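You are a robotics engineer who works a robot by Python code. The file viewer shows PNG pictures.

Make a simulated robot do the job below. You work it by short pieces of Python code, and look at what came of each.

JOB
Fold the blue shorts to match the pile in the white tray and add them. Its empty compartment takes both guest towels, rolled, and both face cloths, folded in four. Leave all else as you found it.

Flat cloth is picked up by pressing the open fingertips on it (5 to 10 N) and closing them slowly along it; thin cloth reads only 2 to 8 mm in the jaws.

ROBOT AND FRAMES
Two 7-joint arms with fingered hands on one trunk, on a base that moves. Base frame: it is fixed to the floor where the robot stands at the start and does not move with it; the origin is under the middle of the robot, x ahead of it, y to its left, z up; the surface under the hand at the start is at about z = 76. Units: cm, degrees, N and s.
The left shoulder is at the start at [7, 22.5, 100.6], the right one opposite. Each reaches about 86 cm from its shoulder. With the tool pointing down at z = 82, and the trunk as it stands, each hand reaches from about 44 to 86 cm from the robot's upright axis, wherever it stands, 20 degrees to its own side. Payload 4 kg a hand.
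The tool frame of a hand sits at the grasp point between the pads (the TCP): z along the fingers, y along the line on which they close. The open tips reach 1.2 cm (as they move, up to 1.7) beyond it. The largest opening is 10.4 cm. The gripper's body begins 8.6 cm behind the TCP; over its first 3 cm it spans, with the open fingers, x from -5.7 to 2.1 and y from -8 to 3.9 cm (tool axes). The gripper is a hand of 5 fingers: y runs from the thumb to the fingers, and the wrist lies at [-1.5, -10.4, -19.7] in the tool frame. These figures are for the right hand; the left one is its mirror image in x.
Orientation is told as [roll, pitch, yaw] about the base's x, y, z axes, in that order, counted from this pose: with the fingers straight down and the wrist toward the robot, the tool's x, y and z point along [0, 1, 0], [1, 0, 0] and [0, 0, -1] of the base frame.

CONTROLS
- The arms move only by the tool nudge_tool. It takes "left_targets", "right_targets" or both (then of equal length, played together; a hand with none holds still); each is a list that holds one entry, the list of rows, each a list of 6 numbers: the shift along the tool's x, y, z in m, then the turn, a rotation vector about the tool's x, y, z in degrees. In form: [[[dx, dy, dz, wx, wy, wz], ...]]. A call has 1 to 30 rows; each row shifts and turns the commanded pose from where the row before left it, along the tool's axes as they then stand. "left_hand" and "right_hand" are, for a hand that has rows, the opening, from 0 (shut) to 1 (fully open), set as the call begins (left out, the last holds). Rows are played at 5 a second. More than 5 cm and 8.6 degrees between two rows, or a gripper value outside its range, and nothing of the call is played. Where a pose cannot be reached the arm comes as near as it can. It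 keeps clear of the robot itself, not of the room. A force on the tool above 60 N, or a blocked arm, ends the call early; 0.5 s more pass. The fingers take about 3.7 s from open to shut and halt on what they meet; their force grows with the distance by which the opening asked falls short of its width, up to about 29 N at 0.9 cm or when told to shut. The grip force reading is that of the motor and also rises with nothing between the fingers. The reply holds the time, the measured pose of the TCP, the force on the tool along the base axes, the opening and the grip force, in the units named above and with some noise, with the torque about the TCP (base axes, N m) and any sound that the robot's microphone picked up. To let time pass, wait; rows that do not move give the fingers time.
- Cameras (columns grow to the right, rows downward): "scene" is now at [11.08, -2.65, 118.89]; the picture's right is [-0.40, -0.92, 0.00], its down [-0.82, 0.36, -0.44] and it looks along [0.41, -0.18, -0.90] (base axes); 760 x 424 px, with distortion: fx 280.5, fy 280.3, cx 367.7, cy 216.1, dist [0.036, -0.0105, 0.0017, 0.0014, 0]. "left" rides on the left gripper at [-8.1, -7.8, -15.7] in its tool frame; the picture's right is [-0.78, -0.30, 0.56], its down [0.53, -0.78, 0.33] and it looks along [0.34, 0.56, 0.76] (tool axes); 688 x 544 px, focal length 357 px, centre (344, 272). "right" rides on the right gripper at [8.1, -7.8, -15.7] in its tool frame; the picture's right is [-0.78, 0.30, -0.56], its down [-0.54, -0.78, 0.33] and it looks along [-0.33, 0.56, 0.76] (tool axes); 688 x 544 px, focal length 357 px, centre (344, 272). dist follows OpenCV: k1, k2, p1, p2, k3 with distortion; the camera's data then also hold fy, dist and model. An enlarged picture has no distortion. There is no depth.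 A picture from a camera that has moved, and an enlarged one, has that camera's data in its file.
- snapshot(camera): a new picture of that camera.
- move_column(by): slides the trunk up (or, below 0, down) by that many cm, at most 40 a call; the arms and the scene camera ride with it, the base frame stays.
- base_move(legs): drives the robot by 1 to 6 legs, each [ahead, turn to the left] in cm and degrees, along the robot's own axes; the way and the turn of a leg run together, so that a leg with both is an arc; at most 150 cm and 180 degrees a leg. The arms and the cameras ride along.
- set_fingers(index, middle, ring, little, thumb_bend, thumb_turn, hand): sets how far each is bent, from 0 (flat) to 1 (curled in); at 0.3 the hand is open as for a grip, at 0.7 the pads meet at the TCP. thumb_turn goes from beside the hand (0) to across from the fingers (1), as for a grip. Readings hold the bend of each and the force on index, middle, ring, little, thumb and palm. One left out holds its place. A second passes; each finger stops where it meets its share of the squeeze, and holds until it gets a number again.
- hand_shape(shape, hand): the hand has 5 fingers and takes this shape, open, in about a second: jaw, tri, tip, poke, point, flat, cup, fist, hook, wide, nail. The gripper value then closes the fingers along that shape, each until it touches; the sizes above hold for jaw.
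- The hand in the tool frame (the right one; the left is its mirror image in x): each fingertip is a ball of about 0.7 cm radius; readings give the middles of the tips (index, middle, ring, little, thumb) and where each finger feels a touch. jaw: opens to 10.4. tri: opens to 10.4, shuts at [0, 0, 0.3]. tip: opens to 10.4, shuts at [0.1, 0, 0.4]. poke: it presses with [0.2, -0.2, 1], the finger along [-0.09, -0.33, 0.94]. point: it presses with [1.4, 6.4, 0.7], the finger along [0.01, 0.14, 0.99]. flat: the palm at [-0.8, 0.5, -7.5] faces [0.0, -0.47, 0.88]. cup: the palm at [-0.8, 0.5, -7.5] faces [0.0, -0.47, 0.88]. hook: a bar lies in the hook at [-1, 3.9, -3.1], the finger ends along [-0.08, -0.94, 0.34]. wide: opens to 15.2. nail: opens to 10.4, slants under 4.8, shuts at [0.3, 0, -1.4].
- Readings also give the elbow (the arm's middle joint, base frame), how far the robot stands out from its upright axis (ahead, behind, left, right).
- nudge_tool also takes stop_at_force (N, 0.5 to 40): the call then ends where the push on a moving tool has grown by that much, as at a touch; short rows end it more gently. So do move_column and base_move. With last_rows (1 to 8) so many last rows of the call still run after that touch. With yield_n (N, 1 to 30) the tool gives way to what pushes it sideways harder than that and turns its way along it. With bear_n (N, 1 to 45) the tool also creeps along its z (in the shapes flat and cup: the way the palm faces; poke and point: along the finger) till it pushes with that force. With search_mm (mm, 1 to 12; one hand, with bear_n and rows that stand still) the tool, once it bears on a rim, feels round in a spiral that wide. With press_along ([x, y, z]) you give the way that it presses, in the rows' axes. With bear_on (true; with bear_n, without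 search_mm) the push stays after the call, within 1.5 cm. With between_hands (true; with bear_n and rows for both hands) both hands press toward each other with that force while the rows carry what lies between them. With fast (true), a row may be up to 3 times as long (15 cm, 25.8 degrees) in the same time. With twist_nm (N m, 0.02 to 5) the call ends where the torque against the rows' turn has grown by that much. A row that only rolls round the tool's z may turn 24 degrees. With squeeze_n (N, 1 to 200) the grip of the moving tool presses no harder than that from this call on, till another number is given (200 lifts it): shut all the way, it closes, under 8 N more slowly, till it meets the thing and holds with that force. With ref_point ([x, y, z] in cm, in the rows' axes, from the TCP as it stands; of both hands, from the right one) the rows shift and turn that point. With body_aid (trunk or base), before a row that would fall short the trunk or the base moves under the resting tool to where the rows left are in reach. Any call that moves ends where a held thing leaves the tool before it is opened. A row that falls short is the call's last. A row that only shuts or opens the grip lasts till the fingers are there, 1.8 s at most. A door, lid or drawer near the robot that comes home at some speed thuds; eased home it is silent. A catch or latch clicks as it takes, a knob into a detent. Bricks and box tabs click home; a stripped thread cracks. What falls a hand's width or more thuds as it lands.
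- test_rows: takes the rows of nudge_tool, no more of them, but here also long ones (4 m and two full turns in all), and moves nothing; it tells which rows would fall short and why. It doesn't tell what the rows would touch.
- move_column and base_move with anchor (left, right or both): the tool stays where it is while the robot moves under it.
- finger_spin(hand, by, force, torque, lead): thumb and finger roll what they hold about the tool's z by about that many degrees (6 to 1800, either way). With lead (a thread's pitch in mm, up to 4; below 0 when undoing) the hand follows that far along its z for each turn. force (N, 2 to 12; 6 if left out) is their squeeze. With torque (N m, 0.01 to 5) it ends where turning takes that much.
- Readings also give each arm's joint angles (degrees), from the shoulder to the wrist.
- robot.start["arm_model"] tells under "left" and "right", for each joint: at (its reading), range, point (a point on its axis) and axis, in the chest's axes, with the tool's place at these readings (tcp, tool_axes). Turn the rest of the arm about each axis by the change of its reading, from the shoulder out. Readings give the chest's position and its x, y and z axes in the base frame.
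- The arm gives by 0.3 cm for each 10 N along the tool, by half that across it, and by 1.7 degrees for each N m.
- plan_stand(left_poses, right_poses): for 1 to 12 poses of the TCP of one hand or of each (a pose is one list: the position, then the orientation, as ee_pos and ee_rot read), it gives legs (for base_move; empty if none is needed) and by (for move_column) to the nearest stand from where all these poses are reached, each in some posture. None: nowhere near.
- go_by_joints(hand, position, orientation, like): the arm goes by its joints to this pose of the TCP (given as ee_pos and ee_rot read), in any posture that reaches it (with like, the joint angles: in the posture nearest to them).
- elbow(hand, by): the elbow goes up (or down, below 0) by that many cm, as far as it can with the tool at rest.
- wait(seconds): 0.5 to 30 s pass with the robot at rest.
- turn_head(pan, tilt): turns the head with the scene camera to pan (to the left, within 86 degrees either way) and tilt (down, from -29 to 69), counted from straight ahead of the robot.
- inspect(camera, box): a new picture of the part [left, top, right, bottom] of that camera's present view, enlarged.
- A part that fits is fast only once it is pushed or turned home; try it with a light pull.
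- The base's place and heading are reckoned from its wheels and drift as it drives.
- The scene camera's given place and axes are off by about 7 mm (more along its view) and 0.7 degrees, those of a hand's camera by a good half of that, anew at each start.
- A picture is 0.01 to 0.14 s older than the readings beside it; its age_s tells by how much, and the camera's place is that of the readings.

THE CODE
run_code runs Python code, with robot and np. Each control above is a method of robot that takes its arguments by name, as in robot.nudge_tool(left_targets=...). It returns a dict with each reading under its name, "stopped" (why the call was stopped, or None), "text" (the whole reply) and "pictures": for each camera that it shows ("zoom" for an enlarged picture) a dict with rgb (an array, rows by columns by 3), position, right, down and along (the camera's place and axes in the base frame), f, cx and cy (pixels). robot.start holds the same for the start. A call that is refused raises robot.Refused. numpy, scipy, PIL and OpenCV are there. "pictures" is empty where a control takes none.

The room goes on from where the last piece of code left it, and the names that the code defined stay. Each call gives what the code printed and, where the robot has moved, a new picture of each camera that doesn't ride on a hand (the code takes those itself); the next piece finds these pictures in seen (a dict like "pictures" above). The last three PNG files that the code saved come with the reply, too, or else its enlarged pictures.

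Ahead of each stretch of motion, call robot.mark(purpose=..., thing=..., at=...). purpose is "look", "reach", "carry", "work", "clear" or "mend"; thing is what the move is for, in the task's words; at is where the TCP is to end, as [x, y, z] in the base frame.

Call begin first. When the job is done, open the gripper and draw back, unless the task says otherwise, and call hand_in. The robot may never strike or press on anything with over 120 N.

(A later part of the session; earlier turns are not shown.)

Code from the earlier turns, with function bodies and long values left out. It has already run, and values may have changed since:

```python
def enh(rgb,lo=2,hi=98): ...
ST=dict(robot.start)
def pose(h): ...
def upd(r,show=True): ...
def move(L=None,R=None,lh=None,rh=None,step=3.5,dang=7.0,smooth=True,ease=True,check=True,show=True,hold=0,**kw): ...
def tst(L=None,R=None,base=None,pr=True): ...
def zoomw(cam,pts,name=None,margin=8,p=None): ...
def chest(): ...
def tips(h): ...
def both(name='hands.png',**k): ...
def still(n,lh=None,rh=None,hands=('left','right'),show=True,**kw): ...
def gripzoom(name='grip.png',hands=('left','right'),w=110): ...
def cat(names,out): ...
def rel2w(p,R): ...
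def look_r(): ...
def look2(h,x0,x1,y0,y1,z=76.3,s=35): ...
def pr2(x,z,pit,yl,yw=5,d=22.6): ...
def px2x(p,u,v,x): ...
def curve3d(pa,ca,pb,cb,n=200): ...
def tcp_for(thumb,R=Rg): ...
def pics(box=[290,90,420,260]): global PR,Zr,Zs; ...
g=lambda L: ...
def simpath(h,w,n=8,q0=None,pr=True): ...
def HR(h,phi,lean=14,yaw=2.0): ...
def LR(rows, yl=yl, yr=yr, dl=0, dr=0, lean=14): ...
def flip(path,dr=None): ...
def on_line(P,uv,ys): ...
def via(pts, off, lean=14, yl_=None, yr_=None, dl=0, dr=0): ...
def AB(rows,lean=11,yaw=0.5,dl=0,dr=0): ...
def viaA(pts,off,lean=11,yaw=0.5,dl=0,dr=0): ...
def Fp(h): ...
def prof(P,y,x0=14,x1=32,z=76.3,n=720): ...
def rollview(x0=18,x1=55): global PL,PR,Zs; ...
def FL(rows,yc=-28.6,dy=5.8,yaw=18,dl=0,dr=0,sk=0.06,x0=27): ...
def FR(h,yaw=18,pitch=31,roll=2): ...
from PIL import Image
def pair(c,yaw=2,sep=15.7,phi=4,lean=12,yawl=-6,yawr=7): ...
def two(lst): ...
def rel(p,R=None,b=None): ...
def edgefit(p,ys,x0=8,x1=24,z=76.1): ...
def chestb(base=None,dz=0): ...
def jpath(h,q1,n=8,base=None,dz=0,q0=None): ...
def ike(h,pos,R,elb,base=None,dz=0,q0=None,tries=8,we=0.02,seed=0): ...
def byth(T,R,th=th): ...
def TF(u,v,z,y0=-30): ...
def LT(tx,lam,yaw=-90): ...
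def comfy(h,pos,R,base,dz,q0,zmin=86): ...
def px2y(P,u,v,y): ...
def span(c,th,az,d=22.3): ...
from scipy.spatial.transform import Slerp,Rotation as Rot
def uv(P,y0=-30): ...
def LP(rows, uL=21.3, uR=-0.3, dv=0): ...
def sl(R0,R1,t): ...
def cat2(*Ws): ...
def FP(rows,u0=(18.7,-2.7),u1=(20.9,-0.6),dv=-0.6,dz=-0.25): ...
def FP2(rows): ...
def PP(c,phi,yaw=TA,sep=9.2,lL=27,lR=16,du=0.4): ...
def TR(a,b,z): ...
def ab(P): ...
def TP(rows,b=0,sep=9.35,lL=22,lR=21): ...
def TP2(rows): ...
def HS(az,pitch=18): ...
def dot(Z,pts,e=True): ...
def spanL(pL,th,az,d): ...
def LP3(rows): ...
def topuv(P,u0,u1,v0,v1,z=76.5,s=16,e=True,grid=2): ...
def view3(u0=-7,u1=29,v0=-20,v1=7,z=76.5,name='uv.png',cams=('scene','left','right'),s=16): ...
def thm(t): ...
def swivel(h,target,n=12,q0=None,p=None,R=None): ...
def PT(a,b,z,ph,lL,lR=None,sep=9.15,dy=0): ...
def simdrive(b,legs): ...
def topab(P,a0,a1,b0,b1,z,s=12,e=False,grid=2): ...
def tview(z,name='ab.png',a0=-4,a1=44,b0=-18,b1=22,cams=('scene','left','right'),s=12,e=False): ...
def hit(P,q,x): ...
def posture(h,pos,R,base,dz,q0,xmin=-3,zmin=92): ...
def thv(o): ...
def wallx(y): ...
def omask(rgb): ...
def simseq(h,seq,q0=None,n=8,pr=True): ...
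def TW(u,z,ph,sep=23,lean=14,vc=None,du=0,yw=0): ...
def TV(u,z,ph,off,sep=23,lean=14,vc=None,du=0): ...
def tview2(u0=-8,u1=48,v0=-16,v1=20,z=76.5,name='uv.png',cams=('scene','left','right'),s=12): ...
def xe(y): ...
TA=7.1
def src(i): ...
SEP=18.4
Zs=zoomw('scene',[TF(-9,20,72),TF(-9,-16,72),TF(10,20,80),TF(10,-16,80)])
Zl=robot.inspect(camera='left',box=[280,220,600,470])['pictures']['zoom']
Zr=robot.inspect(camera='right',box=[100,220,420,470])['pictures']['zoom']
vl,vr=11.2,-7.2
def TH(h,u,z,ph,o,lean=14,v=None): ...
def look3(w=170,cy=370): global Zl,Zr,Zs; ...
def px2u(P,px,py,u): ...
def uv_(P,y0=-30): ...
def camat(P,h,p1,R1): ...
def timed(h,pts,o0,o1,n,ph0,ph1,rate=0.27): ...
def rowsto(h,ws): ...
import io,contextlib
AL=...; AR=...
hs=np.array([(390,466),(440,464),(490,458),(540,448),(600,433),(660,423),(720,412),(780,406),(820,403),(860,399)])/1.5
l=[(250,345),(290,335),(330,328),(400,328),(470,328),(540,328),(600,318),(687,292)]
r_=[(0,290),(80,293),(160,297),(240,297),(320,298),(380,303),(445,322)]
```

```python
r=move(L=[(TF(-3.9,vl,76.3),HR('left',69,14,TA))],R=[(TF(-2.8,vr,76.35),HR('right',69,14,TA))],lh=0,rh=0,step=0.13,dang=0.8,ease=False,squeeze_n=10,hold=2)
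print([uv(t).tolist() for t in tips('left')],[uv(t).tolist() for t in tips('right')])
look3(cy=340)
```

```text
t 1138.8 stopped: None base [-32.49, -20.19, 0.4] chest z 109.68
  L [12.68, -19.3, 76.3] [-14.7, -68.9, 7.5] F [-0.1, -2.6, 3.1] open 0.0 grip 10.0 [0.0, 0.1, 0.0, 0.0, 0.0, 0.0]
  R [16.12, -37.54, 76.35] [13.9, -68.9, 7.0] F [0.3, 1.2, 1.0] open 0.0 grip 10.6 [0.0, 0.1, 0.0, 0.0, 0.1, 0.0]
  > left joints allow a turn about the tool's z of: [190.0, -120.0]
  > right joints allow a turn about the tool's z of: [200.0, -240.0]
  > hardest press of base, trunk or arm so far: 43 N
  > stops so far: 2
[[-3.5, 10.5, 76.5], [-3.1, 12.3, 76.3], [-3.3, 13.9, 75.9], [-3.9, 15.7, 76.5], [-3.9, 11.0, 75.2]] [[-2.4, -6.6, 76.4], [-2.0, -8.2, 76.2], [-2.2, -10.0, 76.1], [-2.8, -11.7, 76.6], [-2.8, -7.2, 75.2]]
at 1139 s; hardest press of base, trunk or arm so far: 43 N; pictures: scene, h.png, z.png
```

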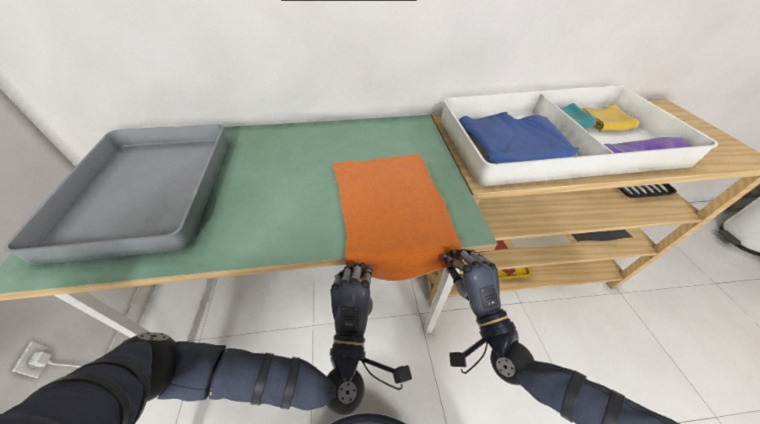

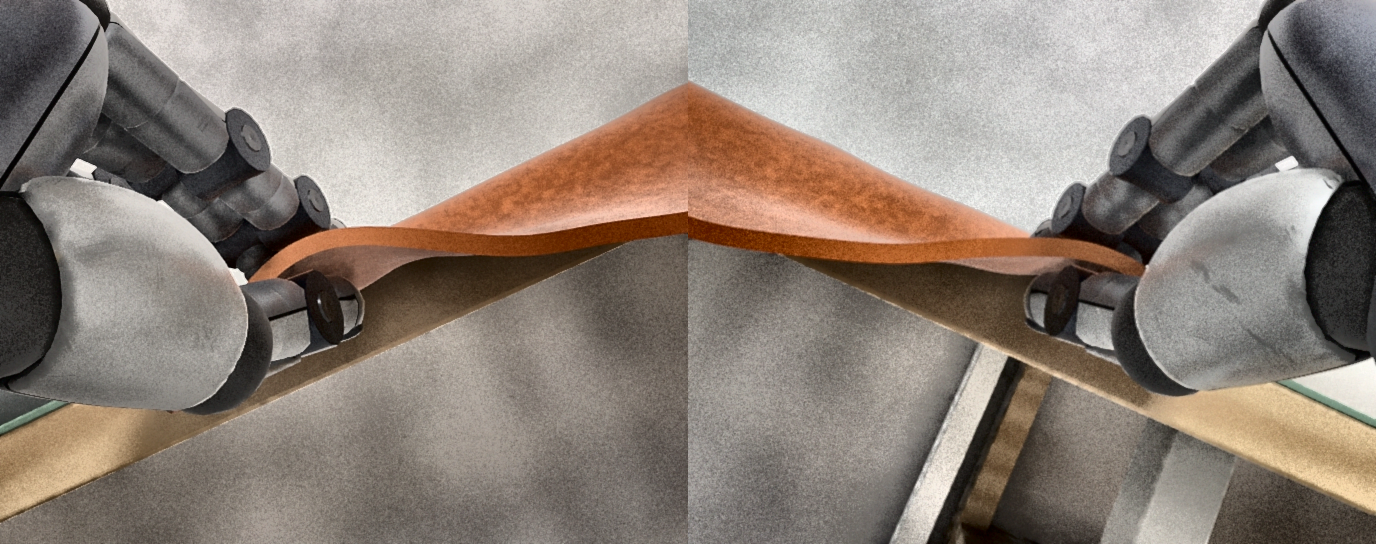

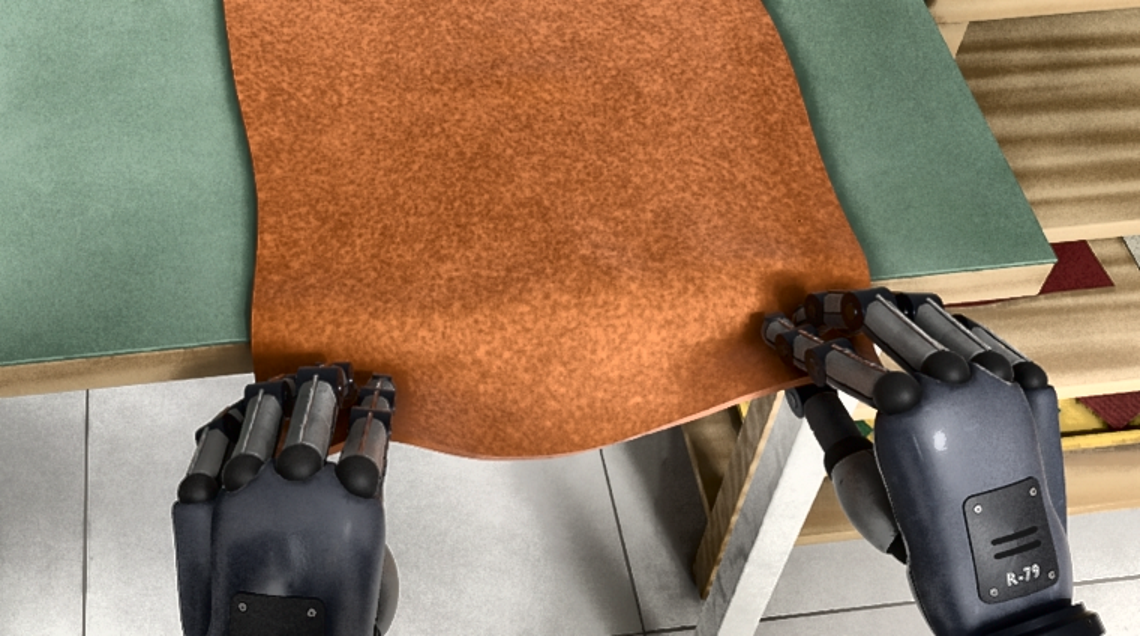

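```python
def TV2(u,z,ph,off,lean,dl=0,dr=0,dv=0):
    out=[]
    for h,v,d in (('left',vl,dl),('right',vr,dr)):
        R=HR(h,ph,lean,TA);out.append((TF(u+d,v+dv,z)-R@[0,off[0],off[1]],R))
    return tuple(out)
o=(-0.45,0.4)
W=two([TV2(-6.3,76.7,60,o,13.5,-0.25,0.25),TV2(-5.3,79.4,30,o,11,-0.2,0.2),TV2(-1.9,80.3,-8,o,9,0,0),TV2(1.85,78.5,-42,o,8,0.25,-0.25)])
simpath('left',W['L']);simpath('right',W['R']);s=tst(**W)
print(ST['left_joint angles'],ST['right_joint angles'],ST['left_elbow'],ST['right_elbow'])
```

```text
[  33.2   24.  -101.1  111.1  -68.7  -94.2  104.1] 0.01 elbow [-9.4 14.1 83.6]
[ 37.2  23.6 -83.4 127.2 -27.6 -96.6  87.6] 0.0 elbow [-7.1 13.9 85.1]
[  45.2   17.8  -56.8  113.6   25.2 -102.5   74.2] 0.0 elbow [-2.6 11.  88. ]
[  53.6    8.3  -46.6   75.    50.9 -106.6   58.2] 0.0 elbow [ 1.3  5.9 91.3]
[ -5.5  55.1 -47.2 117.  -94.2 -43.6 135.7] 0.03 elbow [-26.1 -68.8  89.6]
[ 15.8  64.1 -51.4 134.1 -14.1 -46.8  84.2] 0.0 elbow [-20.  -71.6  94.8]
[ 50.3  51.8 -57.5 116.6  51.4 -75.   53.7] 0.0 elbow [ -8.1 -67.4  96.6]
[ 63.5  30.8 -62.4  74.7  72.6 -96.8  36.3] 0.0 elbow [  1.  -57.8  97.5]
every row is in reach
[34.8, 22.9, -102.5, 100.7, -75.6, -93.3, 111.9] [1.5, 48.9, -51.0, 104.6, -108.4, -48.7, 147.7] [-8.6, 13.5, 83.9] [-23.7, -66.5, 86.9]
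at 1139 s; hardest press of base, trunk or arm so far: 43 N; pictures: scene
```

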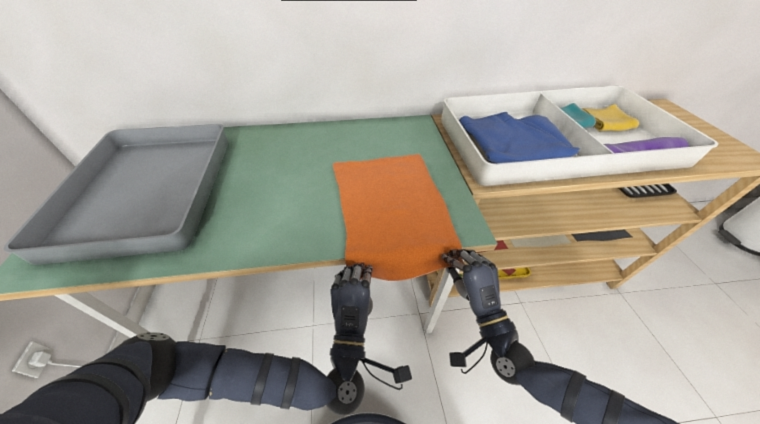

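```python
robot.mark(purpose='work',thing='start the roll of the orange guest towel',at=W['R'][-1][0].round(1).tolist())
r=move(**W,step=1.3,dang=6.5)
print(ST['left_joint angles'],ST['right_joint angles'],ST['left_elbow'],ST['right_elbow'])
Zs=zoomw('scene',[TF(-7,20,76),TF(-7,-16,76),TF(10,20,80),TF(10,-16,80)]);Image.fromarray(enh(Zs['rgb'])).resize((1140,636)).save('z.png')
PL,PR=both(mark=False)
view3(-8,40,-18,20,77,'uv.png',s=10)
```

```text
t 1143.8 stopped: None base [-32.49, -20.18, 0.4] chest z 109.76
  L [19.24, -18.52, 78.43] [-7.9, 41.9, 7.1] F [1.8, 1.3, 5.2] open 0.0 grip 9.5 [0.0, 0.0, 0.1, 0.1, 0.0, 0.0]
  R [21.0, -36.89, 78.55] [7.5, 41.8, 7.2] F [-1.0, -2.2, -0.5] open 0.0 grip 10.2 [0.0, 0.1, 0.0, 0.0, 0.1, 0.1]
  > left joints allow a turn about the tool's z of: [110.0, -70.0]
  > right joints allow a turn about the tool's z of: [90.0, -80.0]
  > hardest press of base, trunk or arm so far: 43 N
  > stops so far: 2
[57.7, 11.7, -54.7, 75.0, 58.6, -101.8, 61.4] [62.8, 30.4, -61.2, 75.0, 71.3, -97.5, 36.0] [2.2, 7.7, 93.3] [1.0, -57.6, 97.2]
at 1144 s; hardest press of base, trunk or arm so far: 43 N; pictures: scene, z.png, hands.png, uv.png
```

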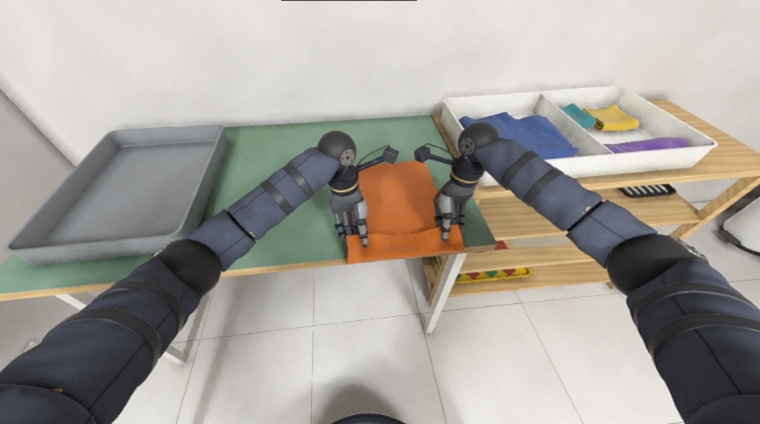

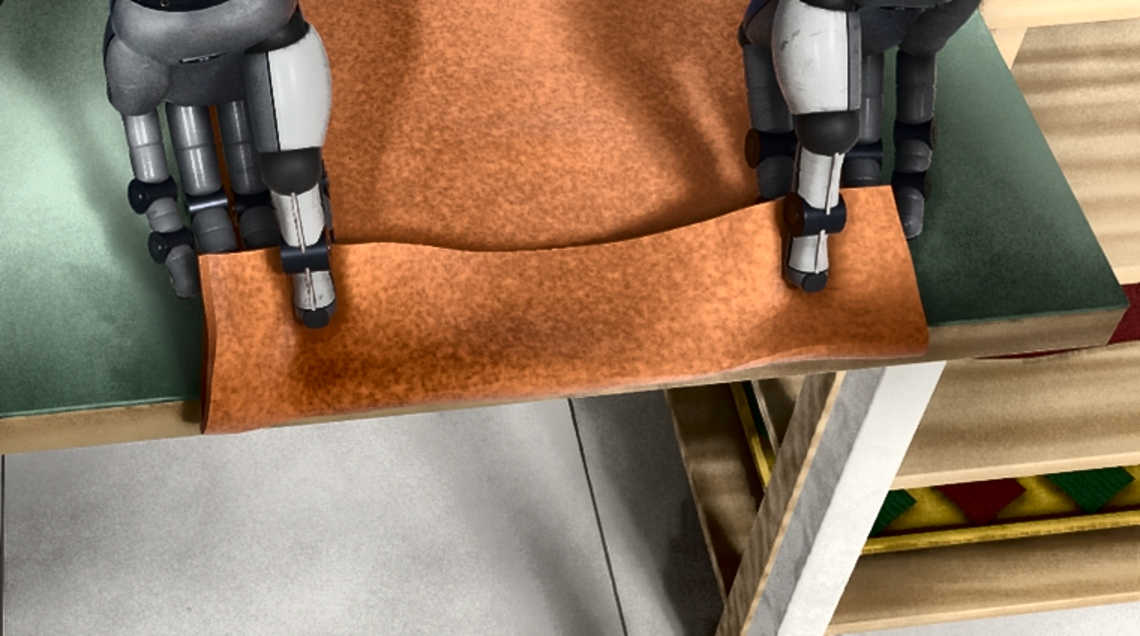

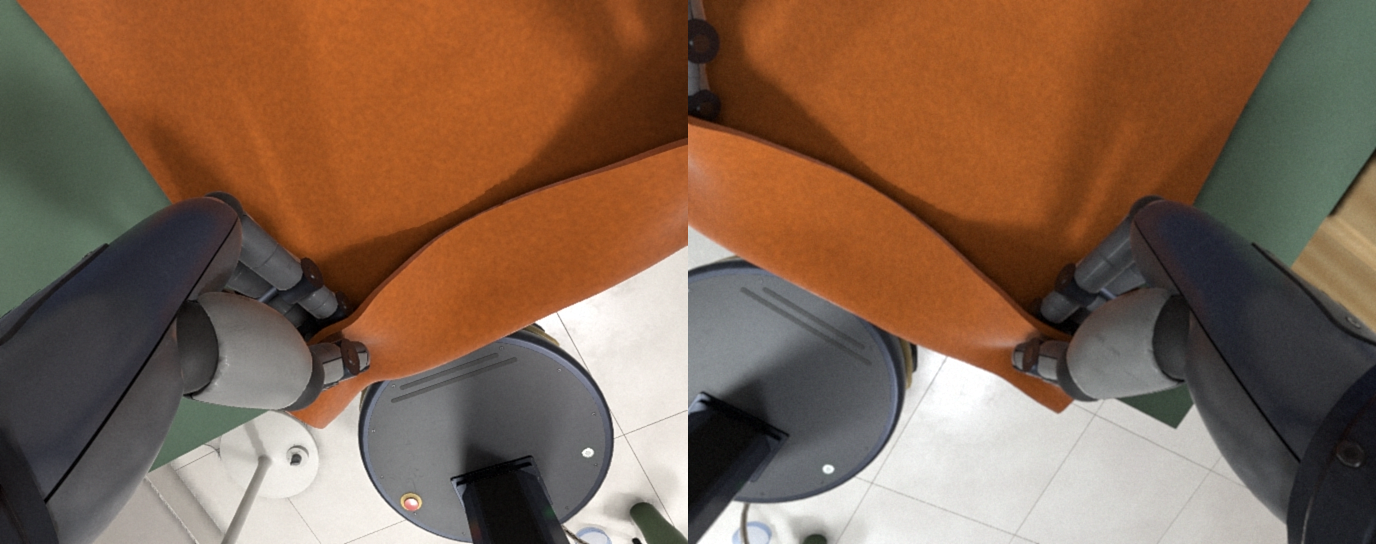

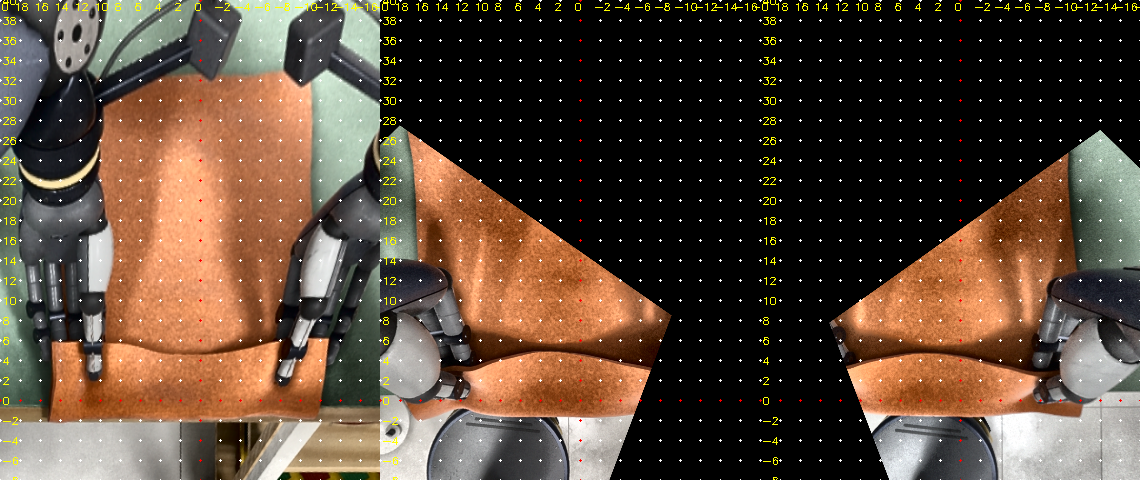

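```python
move(**two([TV2(0.9,78.35,-42,o,8,0.25,-0.25)]),step=0.5,show=False)
W=two([TV2(3.3,77.95,-32,(1.2,0.4),8,0.1,-0.1),TV2(5.6,77.7,-12,(1.55,0.4),8)])
r=move(**W,lh=0.15,rh=0.15,squeeze_n=200,step=0.6,dang=5)
Zs=zoomw('scene',[TF(-7,20,76),TF(-7,-16,76),TF(10,20,80),TF(10,-16,80)]);Image.fromarray(enh(Zs['rgb'])).resize((1140,636)).save('z.png')
PL,PR=both(mark=False)
view3(-8,22,-18,20,77,'uv.png',s=12)
print([uv(t).tolist() for t in tips('left')],[uv(t).tolist() for t in tips('right')])
```

```text
t 1147.0 stopped: None base [-32.49, -20.18, 0.4] chest z 109.7
  L [20.65, -18.36, 78.42] [-8.2, 12.2, 6.9] F [-1.1, -0.1, 3.8] open 1.72 grip 0.0 [0.0, 0.0, 0.0, 0.1, 0.0, 0.1]
  R [22.94, -36.67, 78.36] [8.0, 12.0, 6.7] F [0.1, -1.8, -0.2] open 1.45 grip 0.0 [0.1, 0.0, 0.0, 0.0, 0.0, 0.0]
  > left joints allow a turn about the tool's z of: [160.0, -130.0]
  > right joints allow a turn about the tool's z of: [150.0, -130.0]
  > hardest press of base, trunk or arm so far: 43 N
  > stops so far: 2
[[5.5, 10.6, 77.8], [5.5, 12.2, 77.7], [5.6, 14.0, 77.7], [5.9, 15.5, 78.7], [2.4, 11.2, 78.4]] [[5.6, -6.6, 77.7], [5.4, -8.2, 77.5], [5.5, -10.1, 77.6], [6.0, -11.7, 78.5], [2.5, -7.1, 78.4]]
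at 1147 s; hardest press of base, trunk or arm so far: 43 N; pictures: scene, z.png, hands.png, uv.png
```

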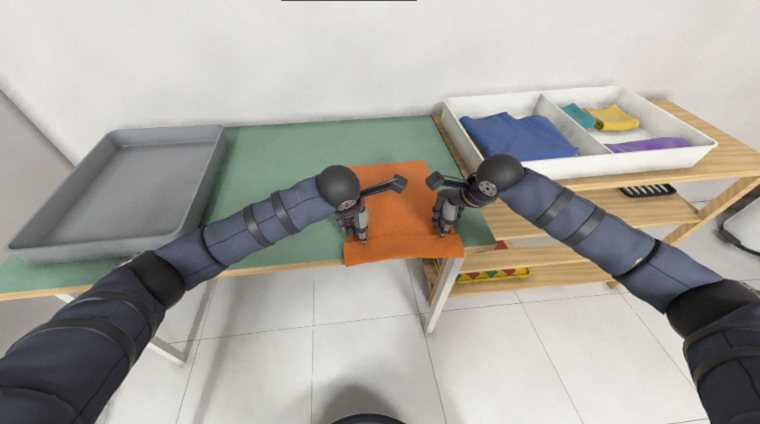

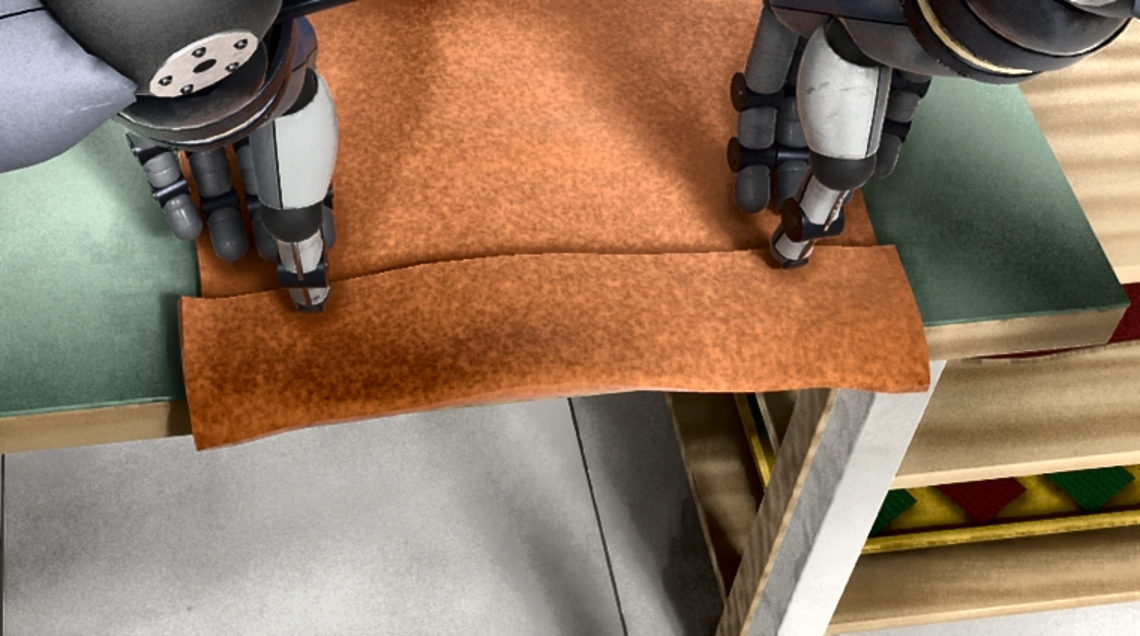

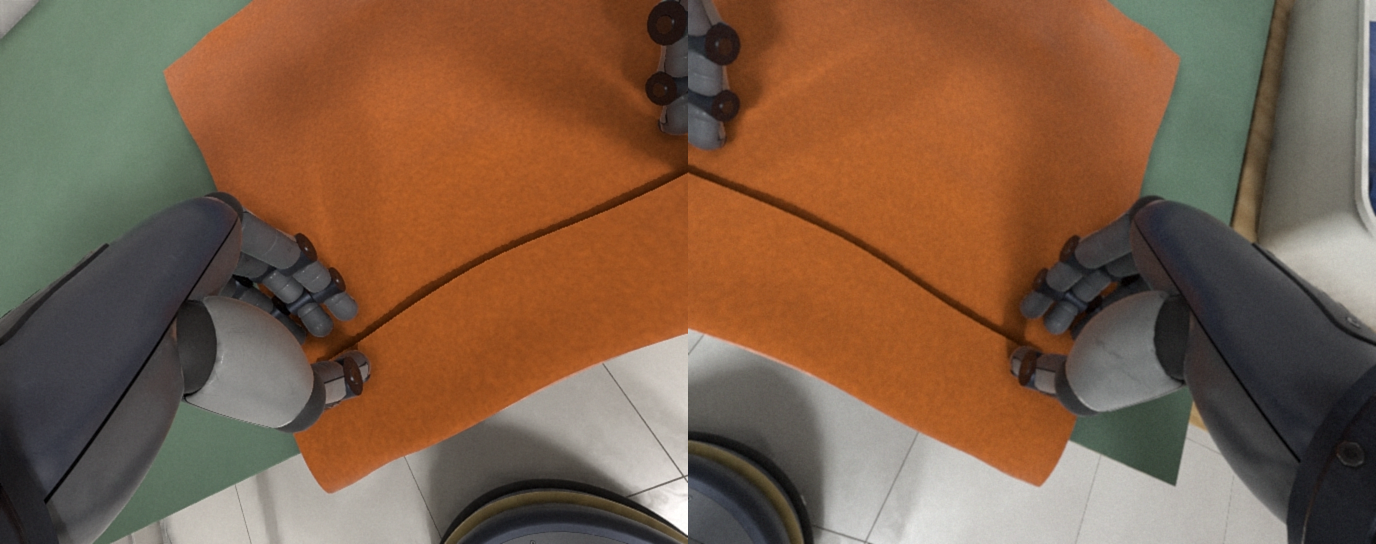

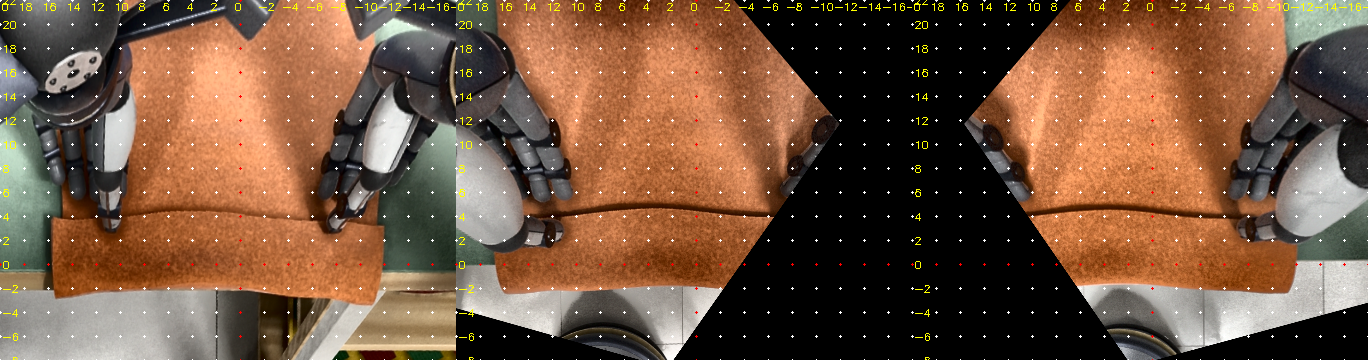

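```python
W=two([TW(4.0,81.2,-6,sep=SEP,lean=9),TW(-1.5,82.8,26,sep=SEP,lean=12),TW(-5.8,80.2,55,sep=SEP),TW(-5.2,77.1,65,sep=SEP)])
simpath('left',W['L']);simpath('right',W['R']);s=tst(**W)
if 'every row' in s:
    robot.mark(purpose='reach',thing='fold of the orange guest towel',at=TF(-1,vr,77.5).round(1).tolist())
    r=move(**W,lh=0.55,rh=0.55,step=1.9,dang=8)
    print(ST['left_joint angles'],ST['right_joint angles'],ST['left_elbow'],ST['right_elbow'])
    look3(cy=350)
    print([uv(t).tolist() for t in tips('left')],[uv(t).tolist() for t in tips('right')])
```

```text
[ 56.7  21.6 -65.1 104.9  33.1 -92.1  77.4] 0.0 elbow [ 0.7 13.  93.2]
[ 50.1  25.5 -82.9 126.4 -10.4 -95.9  92.1] 0.0 elbow [-2.4 14.9 90.2]
[  42.8   24.  -105.   118.7  -56.5  -99.1  102.5] 0.0 elbow [-5.4 14.2 86.7]
[  40.8   22.  -109.5  106.2  -67.7  -99.7  110. ] 0.02 elbow [-6.1 13.1 85.6]
[ 52.8  45.4 -56.1 106.4  50.7 -74.   48.2] 0.0 elbow [ -5.5 -64.9  95.9]
[ 26.1  61.5 -49.8 131.6   6.  -49.4  72.9] 0.0 elbow [-16.8 -70.8  94.9]
[-15.5  50.5 -29.1 125.1 -78.7 -28.7 119.4] 0.02 elbow [-29.6 -67.5  88.3]
[ -11.3   47.   -37.   111.9 -110.3  -38.8  145.8] 0.0 elbow [-28.5 -66.   86.5]
every row is in reach
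t 1149.9 stopped: None base [-32.5, -20.18, 0.4] chest z 109.68
  L [11.45, -19.52, 77.1] [-13.7, -65.1, 6.9] F [-0.9, -2.9, 2.4] open 5.62 grip 0.1 [0.0, 0.0, 0.0, 0.0, 0.1, 0.1]
  R [13.7, -37.86, 77.18] [14.1, -64.9, 7.0] F [-0.5, 0.9, 2.0] open 5.7 grip 0.0 [0.0, 0.0, 0.1, 0.0, 0.0, 0.0]
  > left joints allow a turn about the tool's z of: [180.0, -120.0]
  > right joints allow a turn about the tool's z of: [160.0, -250.0]
  > hardest press of base, trunk or arm so far: 43 N
  > stops so far: 2
[39.0, 22.5, -107.4, 106.1, -69.1, -98.0, 109.2] [-9.0, 49.1, -40.5, 112.1, -107.4, -41.2, 144.4] [-6.8, 13.3, 85.1] [-27.6, -66.7, 87.1]
[[-3.4, 10.6, 80.2], [-3.1, 12.1, 80.1], [-2.9, 13.9, 80.1], [-3.7, 15.7, 80.6], [-6.4, 11.1, 73.6]] [[-3.5, -6.6, 80.3], [-3.1, -8.2, 80.0], [-3.1, -9.9, 80.3], [-3.7, -11.8, 80.7], [-6.5, -7.1, 73.7]]
at 1150 s; hardest press of base, trunk or arm so far: 43 N; pictures: scene, h.png, z.png
```

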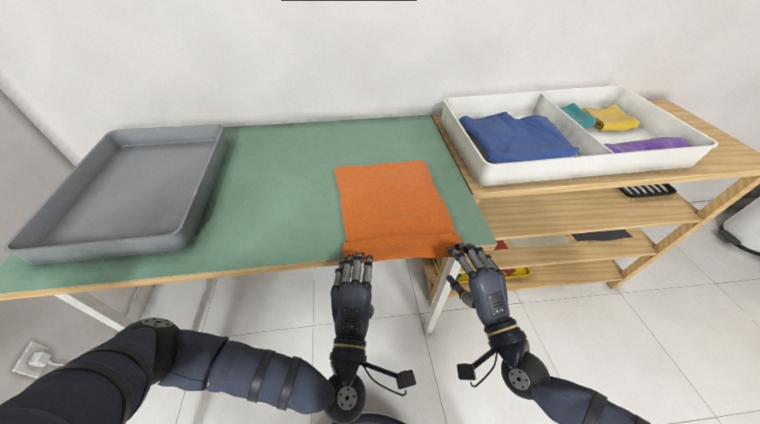

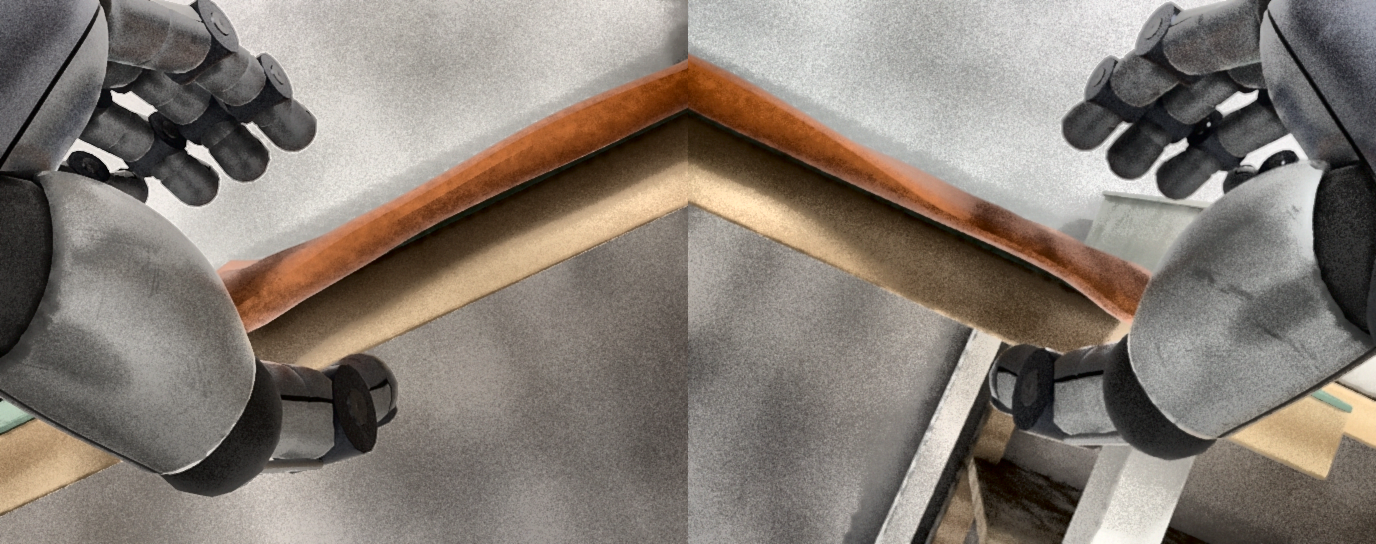

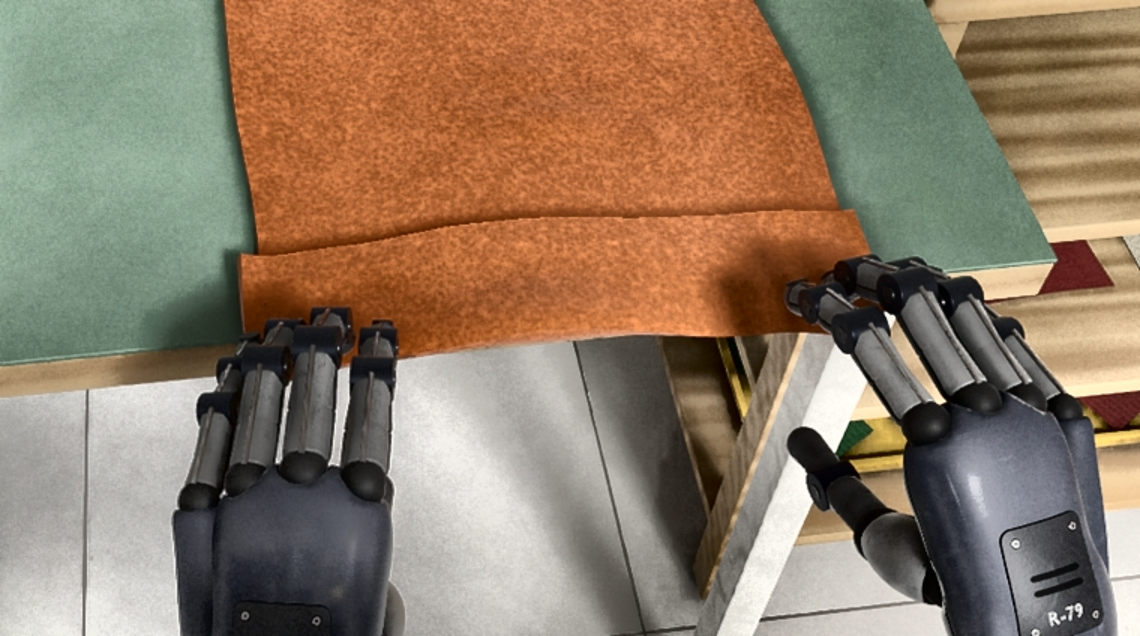

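```python
r=move(**two([TW(-0.5,77.2,66,sep=SEP)]),lh=0.42,rh=0.42,step=1.2,show=False)
print([uv(t).tolist() for t in tips('left')],[uv(t).tolist() for t in tips('right')],ST['left_finger forces'],ST['right_finger forces'])
r=move(**two([TW(-0.95,77.55,66,sep=SEP)]),rh=0.0,lh=0.0,step=0.075,ease=False,squeeze_n=10,hold=2)
print([uv(t).tolist() for t in tips('left')],[uv(t).tolist() for t in tips('right')])
look3(cy=335)
```

```text
[[0.8, 10.5, 79.7], [1.1, 12.1, 79.7], [1.2, 13.9, 79.8], [0.5, 15.7, 80.3], [-1.5, 11.1, 74.4]] [[0.9, -6.5, 79.7], [1.3, -8.1, 79.5], [1.3, -9.8, 79.6], [0.7, -11.6, 80.2], [-1.4, -7.1, 74.4]] [0.0, 0.0, 0.0, 0.0, 0.0, 0.0] [0.0, 0.0, 0.0, 0.0, 0.1, 0.0]
t 1156.4 stopped: None base [-32.49, -20.18, 0.4] chest z 109.68
  L [15.67, -18.95, 77.49] [-13.9, -66.2, 7.0] F [0.4, -3.7, 4.4] open 0.0 grip 10.0 [0.0, 0.1, 0.0, 0.1, 0.1, 0.0]
  R [17.9, -37.21, 77.57] [13.7, -65.9, 7.4] F [0.2, 0.9, 2.4] open 0.0 grip 4.5 [0.0, 0.0, 0.0, 0.1, 0.0, 0.1]
  > left joints allow a turn about the tool's z of: [200.0, -120.0]
  > right joints allow a turn about the tool's z of: [150.0, -140.0]
  > hardest press of base, trunk or arm so far: 43 N
  > stops so far: 2
[[-0.5, 10.5, 77.8], [0.1, 12.1, 77.6], [-0.1, 14.0, 77.3], [-0.9, 15.7, 77.7], [-1.0, 11.2, 76.3]] [[-0.6, -6.4, 77.8], [-0.1, -8.1, 77.6], [-0.4, -9.8, 77.3], [-1.1, -11.7, 77.8], [-1.1, -7.1, 76.2]]
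at 1157 s; hardest press of base, trunk or arm so far: 43 N; pictures: scene, h.png, z.png
```

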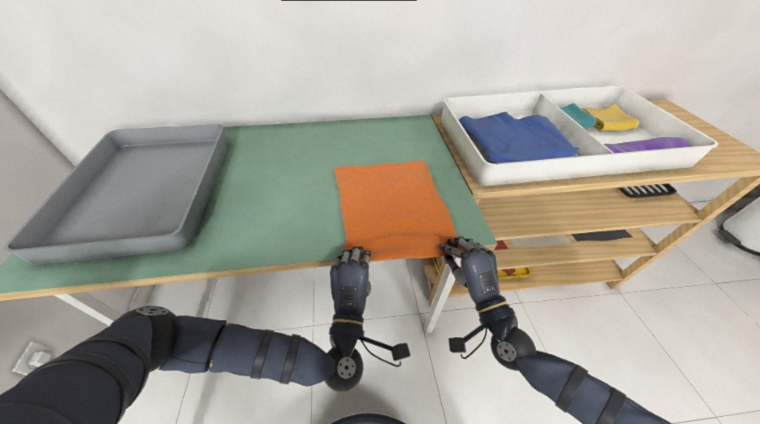

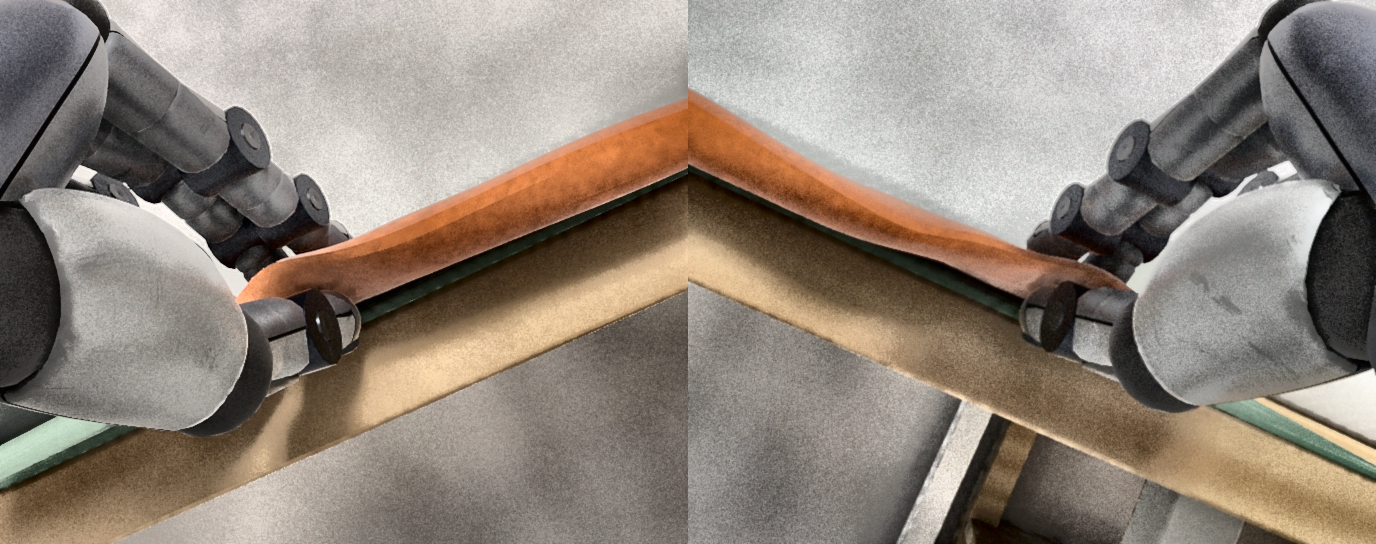

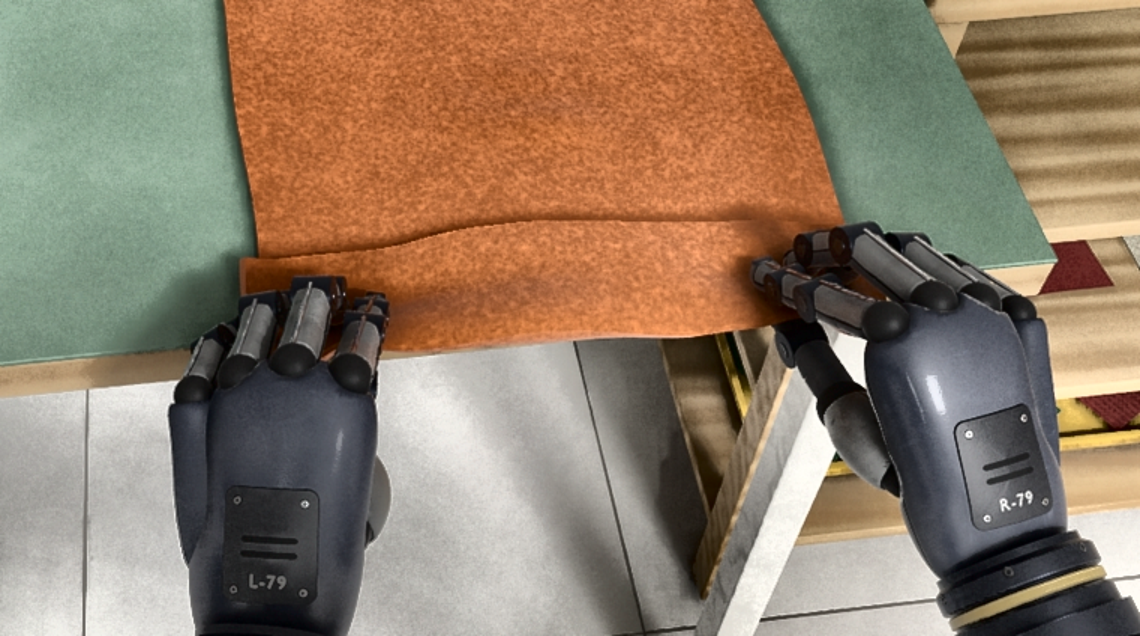

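```python
o=(-0.5,0.4)
W=two([TV(u,z,p,o,sep=SEP,lean=l) for (u,z,p),l in zip([(0.0,79.2,40),(2.4,80.2,6),(4.8,79.7,-22),(5.9,78.6,-42)],[13,11,10,9])])
simpath('left',W['L']);simpath('right',W['R']);s=tst(**W)
if 'every row' in s:
    robot.mark(purpose='work',thing='roll the orange guest towel',at=W['R'][-1][0].round(1).tolist())
    r=move(**W,step=1.1,dang=6.5)
    print(ST['left_joint angles'],ST['right_joint angles'],ST['left_elbow'],ST['right_elbow'])
    def look4(u0=-4,u1=14,s=12):
        global Zs,PL,PR
        Zs=zoomw('scene',[TF(u0,20,76),TF(u0,-16,76),TF(u1,20,80),TF(u1,-16,80)]);Image.fromarray(enh(Zs['rgb'])).resize((1140,636)).save('z.png')
        PL=robot.snapshot(camera='left')['pictures']['left'];PR=robot.snapshot(camera='right')['pictures']['right']
        Image.fromarray(np.hstack([enh(PL['rgb']),enh(PR['rgb'])])).save('hands.png')
        view3(u0-2,u1+10,-18,20,77.5,'uv.png',s=s)
    look4()
```

```text
[ 47.   26.8 -92.5 119.2 -32.1 -89.4 100. ] 0.0 elbow [-3.9 15.6 88.9]
[ 55.6  25.4 -73.1 113.8  19.4 -88.4  86.4] 0.0 elbow [-0.4 15.  92.9]
[ 61.   19.4 -63.8  89.6  50.9 -90.2  70.8] 0.0 elbow [ 2.2 11.8 95.1]
[ 64.6  11.  -60.9  63.6  65.1 -95.5  57.2] 0.0 elbow [ 4.   7.1 96.5]
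[ 12.1  56.3 -45.8 123.6 -28.3 -35.8  89.5] 0.0 elbow [-20.1 -69.3  90.9]
[ 49.2  53.6 -61.1 115.8  38.8 -59.7  58.2] 0.0 elbow [ -9.  -68.1  96.7]
[ 63.1  38.7 -63.9  88.3  66.2 -80.3  41.7] 0.0 elbow [ -1.2 -61.7  98.3]
[ 69.2  24.8 -66.7  59.5  75.1 -93.4  29.8] 0.0 elbow [  3.4 -54.6  99.5]
every row is in reach
t 1160.8 stopped: None base [-32.49, -20.18, 0.4] chest z 109.72
  L [23.0, -18.11, 78.54] [-9.1, 42.6, 7.2] F [2.1, 1.8, 5.6] open 0.0 grip 10.2 [0.0, 0.0, 0.0, 0.0, 0.1, 0.0]
  R [25.24, -36.36, 78.64] [9.5, 41.6, 7.6] F [-0.2, -0.8, -0.7] open 0.0 grip 4.8 [0.0, 0.0, 0.0, 0.0, 0.1, 0.0]
  > left joints allow a turn about the tool's z of: [90.0, -50.0]
  > right joints allow a turn about the tool's z of: [70.0, -60.0]
  > hardest press of base, trunk or arm so far: 43 N
  > stops so far: 2
[64.0, 10.4, -59.6, 63.0, 64.2, -96.3, 56.8] [69.9, 25.7, -68.7, 60.6, 76.9, -92.1, 30.3] [3.9, 6.8, 96.3] [3.4, -55.1, 99.9]
at 1161 s; hardest press of base, trunk or arm so far: 43 N; pictures: scene, z.png, hands.png, uv.png
```

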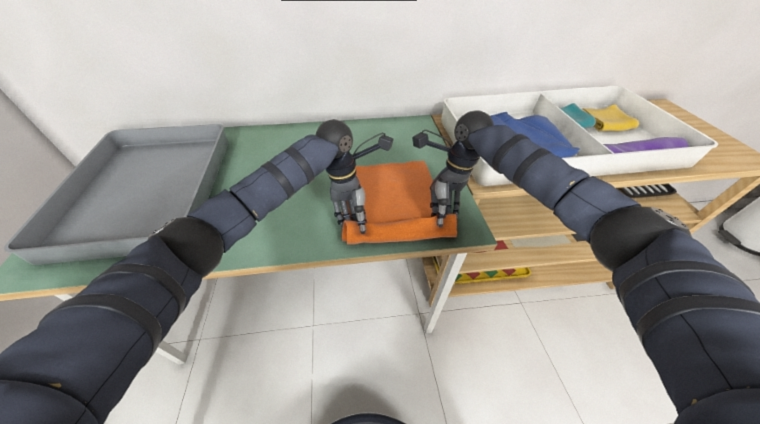

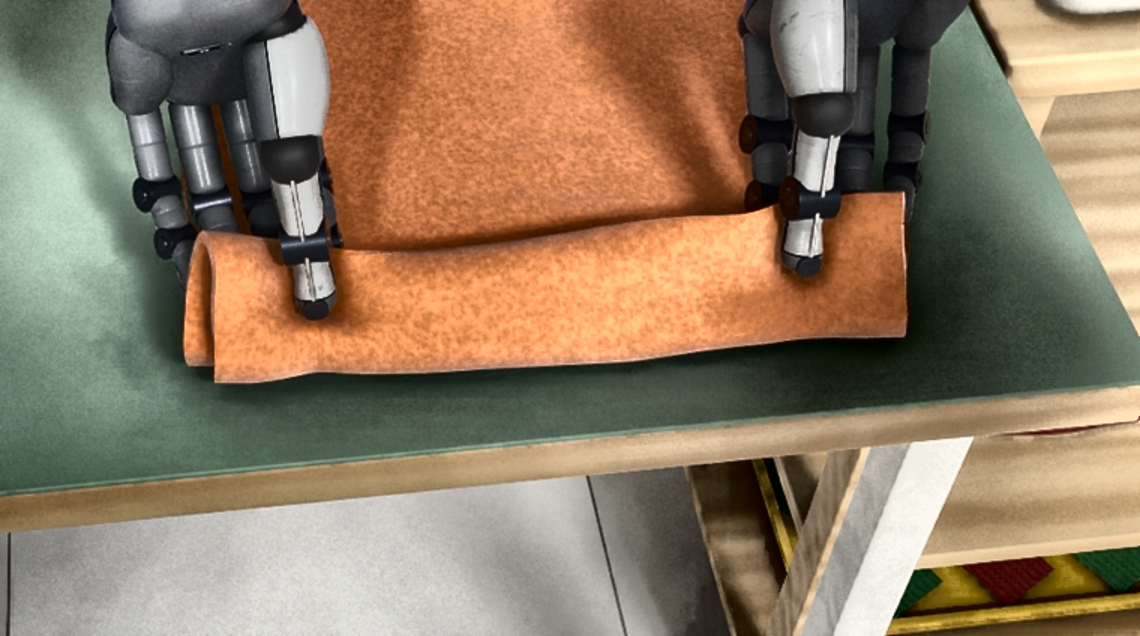

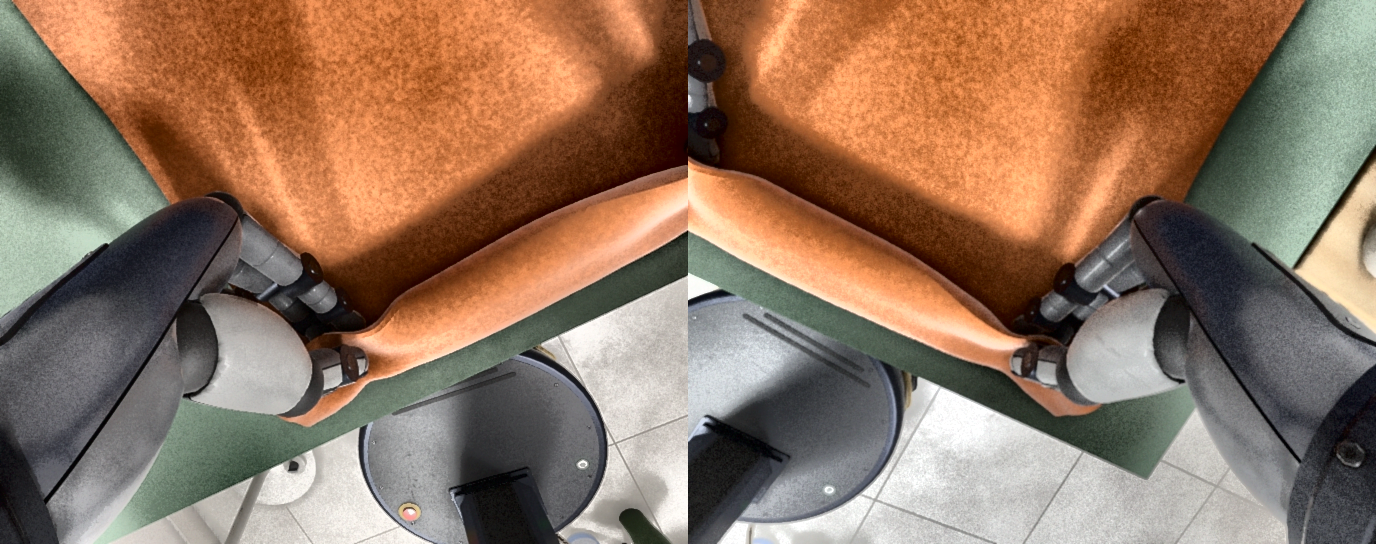

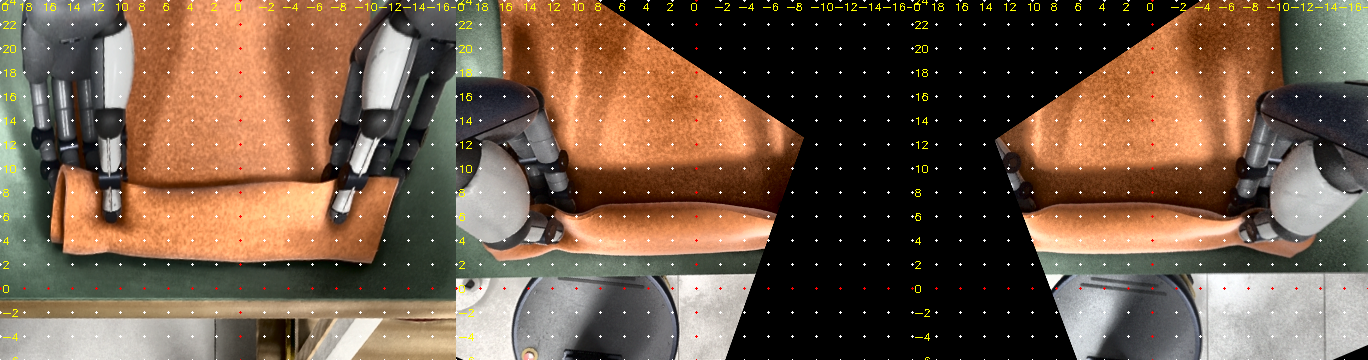

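```python
W=two([TV(8.0,78.0,-32,(1.2,0.4),sep=SEP,lean=10),TV(9.7,77.7,-14,(1.55,0.4),sep=SEP,lean=11)])
r=move(**W,lh=0.15,rh=0.15,squeeze_n=200,step=0.6,dang=5)
print([uv(t).tolist() for t in tips('left')],[uv(t).tolist() for t in tips('right')])
look4()
```

```text
t 1162.6 stopped: None base [-32.49, -20.18, 0.4] chest z 109.81
  L [24.69, -17.79, 78.47] [-11.1, 13.7, 6.9] F [1.3, -0.9, 5.3] open 1.7 grip 0.0 [0.1, 0.0, 0.0, 0.0, 0.0, 0.1]
  R [27.11, -36.21, 78.46] [10.7, 14.0, 7.0] F [-2.2, -0.7, 1.3] open 1.69 grip 0.0 [0.0, 0.1, 0.0, 0.0, 0.0, 0.1]
  > left joints allow a turn about the tool's z of: [130.0, -100.0]
  > right joints allow a turn about the tool's z of: [120.0, -100.0]
  > hardest press of base, trunk or arm so far: 43 N
  > stops so far: 2
[[9.5, 10.6, 77.9], [9.5, 12.3, 77.5], [9.4, 14.0, 77.6], [9.9, 15.8, 78.4], [6.6, 11.2, 78.6]] [[9.7, -6.7, 77.8], [9.7, -8.3, 77.5], [9.7, -10.0, 77.4], [10.0, -11.7, 78.5], [6.7, -7.2, 78.6]]
at 1163 s; hardest press of base, trunk or arm so far: 43 N; pictures: scene, z.png, hands.png, uv.png
```

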